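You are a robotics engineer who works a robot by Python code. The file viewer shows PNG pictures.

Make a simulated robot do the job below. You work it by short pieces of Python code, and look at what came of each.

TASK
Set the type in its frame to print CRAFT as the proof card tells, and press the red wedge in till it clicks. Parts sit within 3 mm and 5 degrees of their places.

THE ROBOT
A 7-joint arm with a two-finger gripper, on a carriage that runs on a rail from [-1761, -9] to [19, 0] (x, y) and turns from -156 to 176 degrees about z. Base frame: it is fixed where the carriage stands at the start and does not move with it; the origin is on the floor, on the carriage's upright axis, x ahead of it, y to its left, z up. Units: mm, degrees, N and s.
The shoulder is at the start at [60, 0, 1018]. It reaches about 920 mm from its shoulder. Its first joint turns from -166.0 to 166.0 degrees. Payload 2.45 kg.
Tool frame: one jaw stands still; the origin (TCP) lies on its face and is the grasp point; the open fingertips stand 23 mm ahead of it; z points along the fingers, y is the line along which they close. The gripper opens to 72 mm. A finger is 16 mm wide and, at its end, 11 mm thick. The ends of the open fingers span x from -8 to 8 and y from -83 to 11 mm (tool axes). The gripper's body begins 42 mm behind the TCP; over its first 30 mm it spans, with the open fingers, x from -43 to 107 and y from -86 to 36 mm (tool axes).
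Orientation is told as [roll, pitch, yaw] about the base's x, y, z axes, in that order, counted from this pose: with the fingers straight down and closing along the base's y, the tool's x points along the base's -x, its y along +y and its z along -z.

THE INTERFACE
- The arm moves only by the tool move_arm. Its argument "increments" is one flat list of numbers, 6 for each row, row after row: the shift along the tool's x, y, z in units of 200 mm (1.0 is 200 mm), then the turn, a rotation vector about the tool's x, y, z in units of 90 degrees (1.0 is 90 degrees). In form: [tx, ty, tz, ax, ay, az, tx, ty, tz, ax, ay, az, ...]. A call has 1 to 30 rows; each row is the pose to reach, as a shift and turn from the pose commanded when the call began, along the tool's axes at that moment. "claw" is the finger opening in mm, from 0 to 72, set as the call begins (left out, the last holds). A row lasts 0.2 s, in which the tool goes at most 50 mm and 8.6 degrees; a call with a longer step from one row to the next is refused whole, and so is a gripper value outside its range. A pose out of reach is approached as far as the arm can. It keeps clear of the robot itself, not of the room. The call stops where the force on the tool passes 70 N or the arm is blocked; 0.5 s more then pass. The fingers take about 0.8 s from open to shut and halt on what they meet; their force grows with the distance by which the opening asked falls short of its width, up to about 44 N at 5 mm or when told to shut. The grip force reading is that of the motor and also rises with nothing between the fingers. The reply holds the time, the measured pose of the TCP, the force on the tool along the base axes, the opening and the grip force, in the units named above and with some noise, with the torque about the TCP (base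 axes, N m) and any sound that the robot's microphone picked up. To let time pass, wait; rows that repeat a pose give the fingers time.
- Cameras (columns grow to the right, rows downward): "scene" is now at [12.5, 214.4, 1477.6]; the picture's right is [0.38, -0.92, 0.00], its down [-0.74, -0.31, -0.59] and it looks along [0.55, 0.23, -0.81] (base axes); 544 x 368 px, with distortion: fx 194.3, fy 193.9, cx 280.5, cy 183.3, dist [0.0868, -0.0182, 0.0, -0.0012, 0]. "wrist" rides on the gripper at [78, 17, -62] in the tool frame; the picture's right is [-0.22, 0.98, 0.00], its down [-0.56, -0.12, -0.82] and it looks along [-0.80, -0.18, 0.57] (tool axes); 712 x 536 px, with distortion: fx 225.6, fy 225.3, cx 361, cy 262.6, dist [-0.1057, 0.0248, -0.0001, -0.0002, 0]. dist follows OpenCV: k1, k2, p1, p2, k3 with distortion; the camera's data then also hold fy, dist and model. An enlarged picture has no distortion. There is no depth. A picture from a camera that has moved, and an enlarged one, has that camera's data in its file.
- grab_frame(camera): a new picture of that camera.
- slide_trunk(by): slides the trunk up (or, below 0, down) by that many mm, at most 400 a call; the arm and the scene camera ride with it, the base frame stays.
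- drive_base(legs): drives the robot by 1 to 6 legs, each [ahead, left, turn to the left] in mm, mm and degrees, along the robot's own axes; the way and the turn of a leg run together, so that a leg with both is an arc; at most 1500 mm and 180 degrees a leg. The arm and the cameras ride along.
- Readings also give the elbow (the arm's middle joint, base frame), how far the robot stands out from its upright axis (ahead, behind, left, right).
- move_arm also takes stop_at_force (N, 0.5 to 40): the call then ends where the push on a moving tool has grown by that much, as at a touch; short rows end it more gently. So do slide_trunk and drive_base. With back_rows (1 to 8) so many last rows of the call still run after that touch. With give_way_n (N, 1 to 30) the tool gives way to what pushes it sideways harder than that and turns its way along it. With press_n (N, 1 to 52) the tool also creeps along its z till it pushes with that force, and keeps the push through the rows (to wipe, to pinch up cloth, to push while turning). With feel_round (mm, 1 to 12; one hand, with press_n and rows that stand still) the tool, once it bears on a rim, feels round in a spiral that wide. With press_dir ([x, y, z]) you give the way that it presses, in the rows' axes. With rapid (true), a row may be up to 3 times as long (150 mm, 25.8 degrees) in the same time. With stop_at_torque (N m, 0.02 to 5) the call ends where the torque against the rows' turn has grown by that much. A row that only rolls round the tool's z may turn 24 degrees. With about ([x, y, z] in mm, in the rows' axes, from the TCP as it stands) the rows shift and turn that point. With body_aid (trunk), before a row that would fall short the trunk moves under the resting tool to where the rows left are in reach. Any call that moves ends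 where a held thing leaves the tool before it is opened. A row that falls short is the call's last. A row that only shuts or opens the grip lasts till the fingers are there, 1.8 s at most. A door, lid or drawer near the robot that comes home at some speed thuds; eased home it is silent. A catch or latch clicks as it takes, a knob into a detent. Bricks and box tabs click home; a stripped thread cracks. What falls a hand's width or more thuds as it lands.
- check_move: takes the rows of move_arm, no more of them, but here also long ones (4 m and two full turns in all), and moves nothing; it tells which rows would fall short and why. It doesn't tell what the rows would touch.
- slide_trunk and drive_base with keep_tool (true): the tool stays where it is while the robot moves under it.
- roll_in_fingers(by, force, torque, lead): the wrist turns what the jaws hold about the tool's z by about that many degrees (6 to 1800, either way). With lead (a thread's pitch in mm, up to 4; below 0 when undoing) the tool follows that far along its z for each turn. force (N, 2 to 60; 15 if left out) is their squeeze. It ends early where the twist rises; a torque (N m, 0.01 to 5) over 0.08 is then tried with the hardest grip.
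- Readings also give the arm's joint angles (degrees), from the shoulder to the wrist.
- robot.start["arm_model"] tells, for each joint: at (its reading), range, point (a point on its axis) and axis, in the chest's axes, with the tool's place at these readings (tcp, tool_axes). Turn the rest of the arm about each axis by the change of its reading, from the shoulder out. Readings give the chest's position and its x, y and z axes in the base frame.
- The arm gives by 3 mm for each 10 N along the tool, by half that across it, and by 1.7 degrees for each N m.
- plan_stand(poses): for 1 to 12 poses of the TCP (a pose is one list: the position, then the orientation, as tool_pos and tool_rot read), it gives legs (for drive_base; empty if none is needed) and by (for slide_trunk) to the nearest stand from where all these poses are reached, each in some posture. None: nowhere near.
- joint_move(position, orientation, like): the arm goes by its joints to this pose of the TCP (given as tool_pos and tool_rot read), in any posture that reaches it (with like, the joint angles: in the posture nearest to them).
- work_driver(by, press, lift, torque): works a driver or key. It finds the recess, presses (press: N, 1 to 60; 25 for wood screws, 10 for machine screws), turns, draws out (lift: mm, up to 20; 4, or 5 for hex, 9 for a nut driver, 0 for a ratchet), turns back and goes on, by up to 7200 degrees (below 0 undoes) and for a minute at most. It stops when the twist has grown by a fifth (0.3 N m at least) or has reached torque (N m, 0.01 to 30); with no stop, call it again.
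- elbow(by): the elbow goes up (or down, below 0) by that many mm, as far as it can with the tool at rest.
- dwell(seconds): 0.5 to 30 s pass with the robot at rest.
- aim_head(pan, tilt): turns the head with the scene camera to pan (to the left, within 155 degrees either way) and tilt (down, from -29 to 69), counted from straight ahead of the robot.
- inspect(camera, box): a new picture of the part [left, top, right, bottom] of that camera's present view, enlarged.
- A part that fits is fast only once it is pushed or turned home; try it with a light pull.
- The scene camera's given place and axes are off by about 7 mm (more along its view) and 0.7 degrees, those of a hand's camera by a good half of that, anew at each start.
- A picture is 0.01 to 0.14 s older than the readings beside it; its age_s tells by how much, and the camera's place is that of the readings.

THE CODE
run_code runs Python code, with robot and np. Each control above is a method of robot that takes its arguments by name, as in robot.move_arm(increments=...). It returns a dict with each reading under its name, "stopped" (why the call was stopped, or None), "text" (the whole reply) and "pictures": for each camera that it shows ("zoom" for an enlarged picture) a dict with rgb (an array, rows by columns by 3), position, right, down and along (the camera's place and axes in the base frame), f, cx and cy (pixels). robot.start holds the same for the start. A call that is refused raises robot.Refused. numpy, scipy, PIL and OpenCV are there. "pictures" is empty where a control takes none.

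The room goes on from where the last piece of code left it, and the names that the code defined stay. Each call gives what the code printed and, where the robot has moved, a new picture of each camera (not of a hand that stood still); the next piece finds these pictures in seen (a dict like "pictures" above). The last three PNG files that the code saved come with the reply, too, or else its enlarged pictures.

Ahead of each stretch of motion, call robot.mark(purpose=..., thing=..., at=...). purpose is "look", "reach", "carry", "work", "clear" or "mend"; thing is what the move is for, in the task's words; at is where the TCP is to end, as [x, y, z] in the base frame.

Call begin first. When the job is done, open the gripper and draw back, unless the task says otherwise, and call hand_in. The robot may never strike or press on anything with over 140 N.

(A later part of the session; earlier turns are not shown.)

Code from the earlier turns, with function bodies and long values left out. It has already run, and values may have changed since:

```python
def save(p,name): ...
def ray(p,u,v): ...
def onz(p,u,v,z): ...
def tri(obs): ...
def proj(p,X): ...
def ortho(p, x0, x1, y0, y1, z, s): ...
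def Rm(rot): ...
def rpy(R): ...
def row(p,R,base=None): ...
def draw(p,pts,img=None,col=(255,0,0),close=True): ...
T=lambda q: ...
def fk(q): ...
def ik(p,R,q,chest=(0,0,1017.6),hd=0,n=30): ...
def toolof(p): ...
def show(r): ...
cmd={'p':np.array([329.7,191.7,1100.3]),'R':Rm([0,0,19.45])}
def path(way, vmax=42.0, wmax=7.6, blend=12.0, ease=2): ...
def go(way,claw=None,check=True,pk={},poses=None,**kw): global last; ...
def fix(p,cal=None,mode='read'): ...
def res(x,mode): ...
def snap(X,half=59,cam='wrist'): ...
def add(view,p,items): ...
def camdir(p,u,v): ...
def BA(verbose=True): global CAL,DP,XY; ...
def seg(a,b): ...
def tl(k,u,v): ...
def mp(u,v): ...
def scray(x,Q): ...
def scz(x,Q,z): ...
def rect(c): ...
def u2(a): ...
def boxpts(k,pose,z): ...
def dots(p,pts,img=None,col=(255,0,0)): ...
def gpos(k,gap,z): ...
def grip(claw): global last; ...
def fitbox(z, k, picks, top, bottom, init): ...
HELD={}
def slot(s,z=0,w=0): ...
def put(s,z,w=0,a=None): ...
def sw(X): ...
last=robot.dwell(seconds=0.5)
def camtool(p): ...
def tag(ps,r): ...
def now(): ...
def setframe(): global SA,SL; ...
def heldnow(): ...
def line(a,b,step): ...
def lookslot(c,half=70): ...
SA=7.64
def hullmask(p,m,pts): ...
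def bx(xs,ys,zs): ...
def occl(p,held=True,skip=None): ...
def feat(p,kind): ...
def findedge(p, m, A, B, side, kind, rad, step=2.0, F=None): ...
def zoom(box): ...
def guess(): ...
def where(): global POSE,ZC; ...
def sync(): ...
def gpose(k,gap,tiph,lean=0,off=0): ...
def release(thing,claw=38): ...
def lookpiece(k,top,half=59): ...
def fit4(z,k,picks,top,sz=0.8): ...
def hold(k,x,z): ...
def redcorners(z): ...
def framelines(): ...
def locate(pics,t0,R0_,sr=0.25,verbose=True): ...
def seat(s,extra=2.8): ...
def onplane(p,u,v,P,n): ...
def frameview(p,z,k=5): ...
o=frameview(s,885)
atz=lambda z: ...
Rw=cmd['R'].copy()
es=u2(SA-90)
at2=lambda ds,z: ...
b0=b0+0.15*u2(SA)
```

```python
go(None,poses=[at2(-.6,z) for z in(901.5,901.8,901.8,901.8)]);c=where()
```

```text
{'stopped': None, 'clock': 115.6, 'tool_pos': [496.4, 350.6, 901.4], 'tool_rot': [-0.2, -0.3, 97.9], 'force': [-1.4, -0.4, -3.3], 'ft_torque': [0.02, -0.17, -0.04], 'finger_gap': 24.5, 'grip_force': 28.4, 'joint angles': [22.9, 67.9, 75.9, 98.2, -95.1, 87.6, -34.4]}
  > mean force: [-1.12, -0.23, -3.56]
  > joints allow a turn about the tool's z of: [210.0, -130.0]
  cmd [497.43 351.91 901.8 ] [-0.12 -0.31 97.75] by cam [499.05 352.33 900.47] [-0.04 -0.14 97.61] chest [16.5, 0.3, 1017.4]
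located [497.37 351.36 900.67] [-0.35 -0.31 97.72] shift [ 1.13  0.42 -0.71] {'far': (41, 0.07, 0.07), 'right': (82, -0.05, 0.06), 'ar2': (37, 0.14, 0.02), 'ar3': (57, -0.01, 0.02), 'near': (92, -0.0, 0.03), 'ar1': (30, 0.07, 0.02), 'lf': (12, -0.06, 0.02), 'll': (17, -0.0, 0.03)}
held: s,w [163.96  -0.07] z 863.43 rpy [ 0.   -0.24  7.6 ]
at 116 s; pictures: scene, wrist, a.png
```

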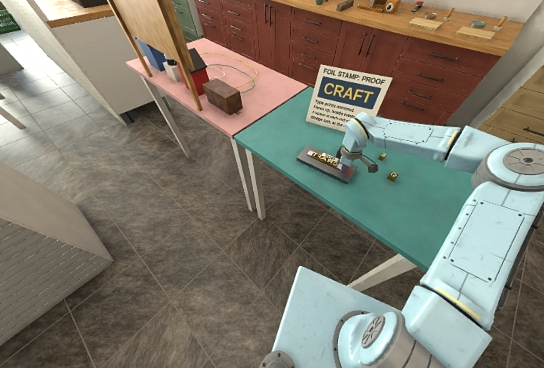

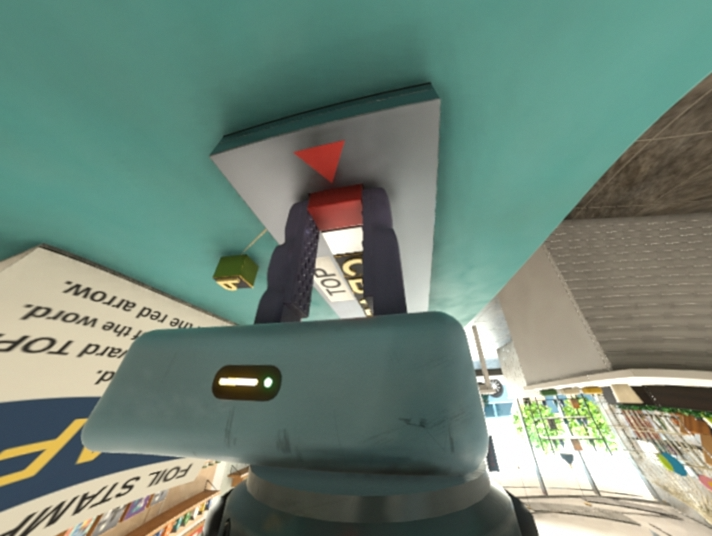

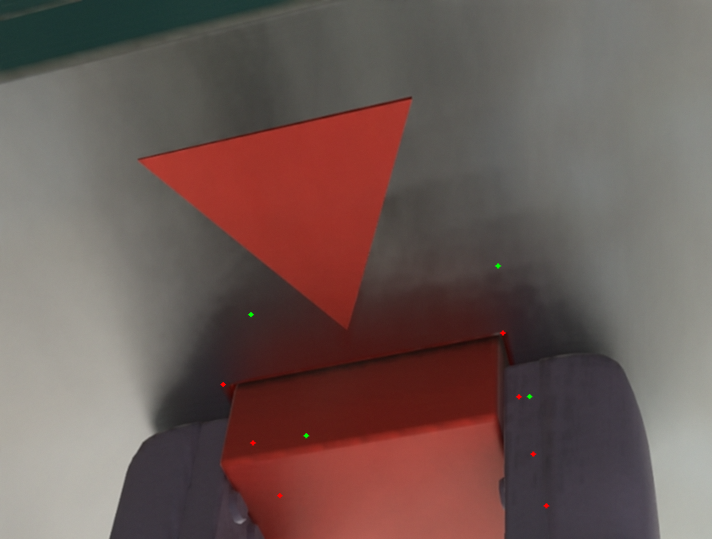

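```python
robot.mark(purpose='clear',thing='red wedge',at=[470,280,1020])
grip(44);HELD.clear()
assert 'pop' not in last['text']
p0=cmd['p'].copy();yv=-u2(SA)
go(None,poses=[(p0+a*yv+b*es-[0,0,.3],Rw) for a,b in((2.5,.3),(7,1.5))])
assert 'pop' not in last['text'] and np.linalg.norm(last['force'])<2.2
go([(cmd['p']+[0,0,28],Rw,20),([470,280,1020],Rw)])
s=snap([500,430,878],38,'scene');save(s,'a.png')
o2=frameview(s,885);save(np.vstack([o[150:480],o2[150:480],o2[150:480,::-1]]),'b.png')
save(snap([500,400,880],59),'c.png')
```

```text
{'stopped': None, 'clock': 116.4, 'tool_pos': [495.7, 351.3, 902.9], 'tool_rot': [0.3, 0.0, 97.8], 'force': [-2.5, -1.5, 0.0], 'ft_torque': [-0.01, 0.04, -0.01], 'finger_gap': 44.3, 'grip_force': 0.0, 'joint angles': [22.7, 67.8, 75.8, 97.7, -94.6, 88.2, -34.9]}
  > mean force: [-1.65, -0.84, -1.83]
  > joints allow a turn about the tool's z of: [210.0, -130.0]
{'stopped': None, 'clock': 117.1, 'tool_pos': [490.1, 348.8, 902.8], 'tool_rot': [0.1, 0.0, 97.8], 'force': [0.0, -0.1, -0.1], 'ft_torque': [-0.03, 0.03, 0.0], 'finger_gap': 44.3, 'grip_force': 0.1, 'joint angles': [23.2, 67.5, 76.1, 99.3, -94.7, 87.7, -33.6]}
  > joints allow a turn about the tool's z of: [210.0, -130.0]
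  cmd [490.69 349.49 901.5 ] [-0.12 -0.31 97.75] by cam [493.17 349.37 903.66] [ 0.28  0.15 97.66] chest [16.5, 0.1, 1017.4]
{'stopped': None, 'clock': 118.8, 'tool_pos': [469.6, 279.1, 1021.4], 'tool_rot': [0.2, 0.0, 97.9], 'force': [-0.1, 0.7, 0.7], 'ft_torque': [0.02, -0.01, 0.06], 'finger_gap': 44.3, 'grip_force': 0.0, 'joint angles': [36.3, 55.6, 87.3, 105.1, -85.5, 95.0, -42.1]}
  > joints allow a turn about the tool's z of: [360.0, -130.0]
  cmd [ 470.  280. 1020.] [-0.12 -0.31 97.75] by cam [ 473.54  278.87 1020.74] [ 0.29  0.17 97.75] chest [16.4, 0.3, 1015.7]
at 119 s; pictures: scene, wrist, a.png, b.png, c.png
```

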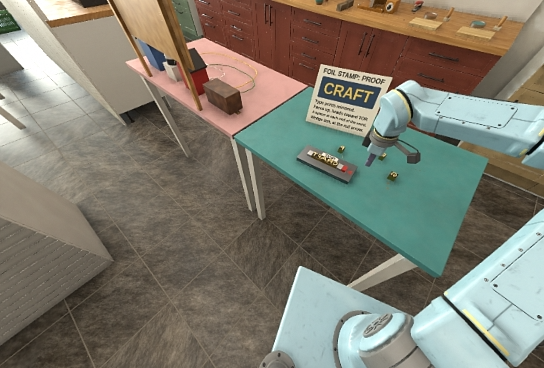

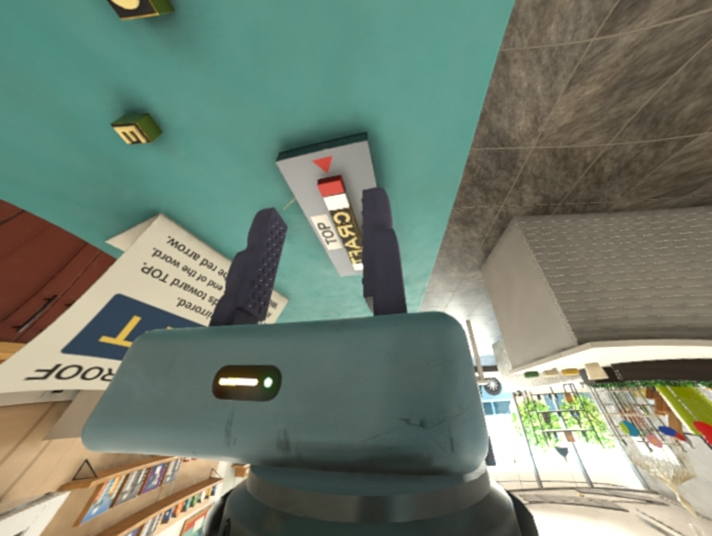

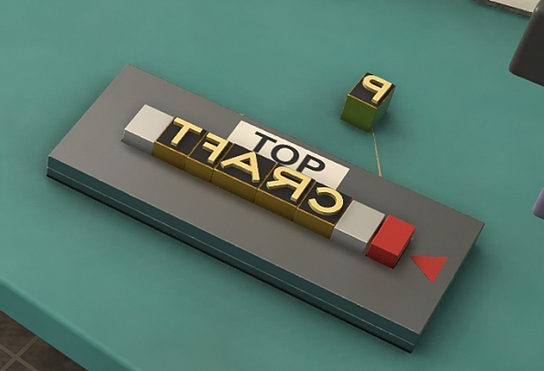

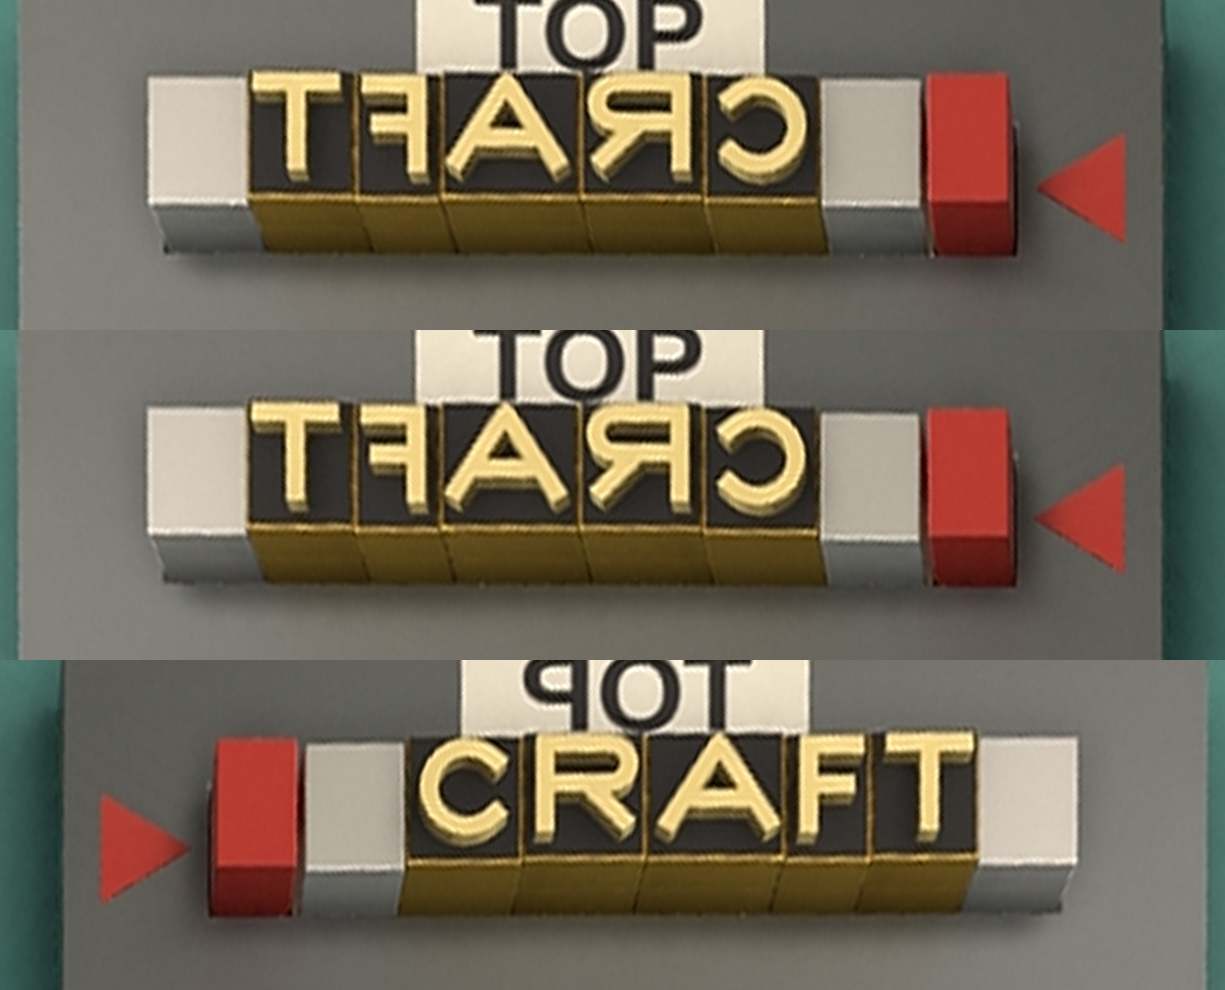

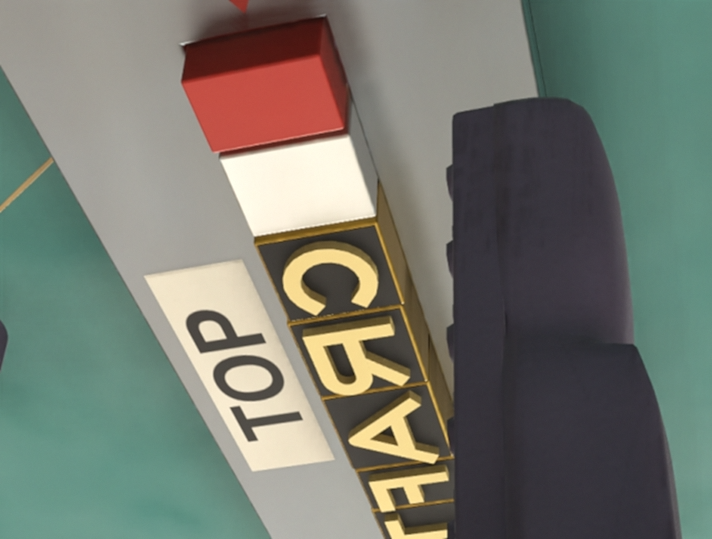

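Request:
hand_in()

```text
Handed in.
```

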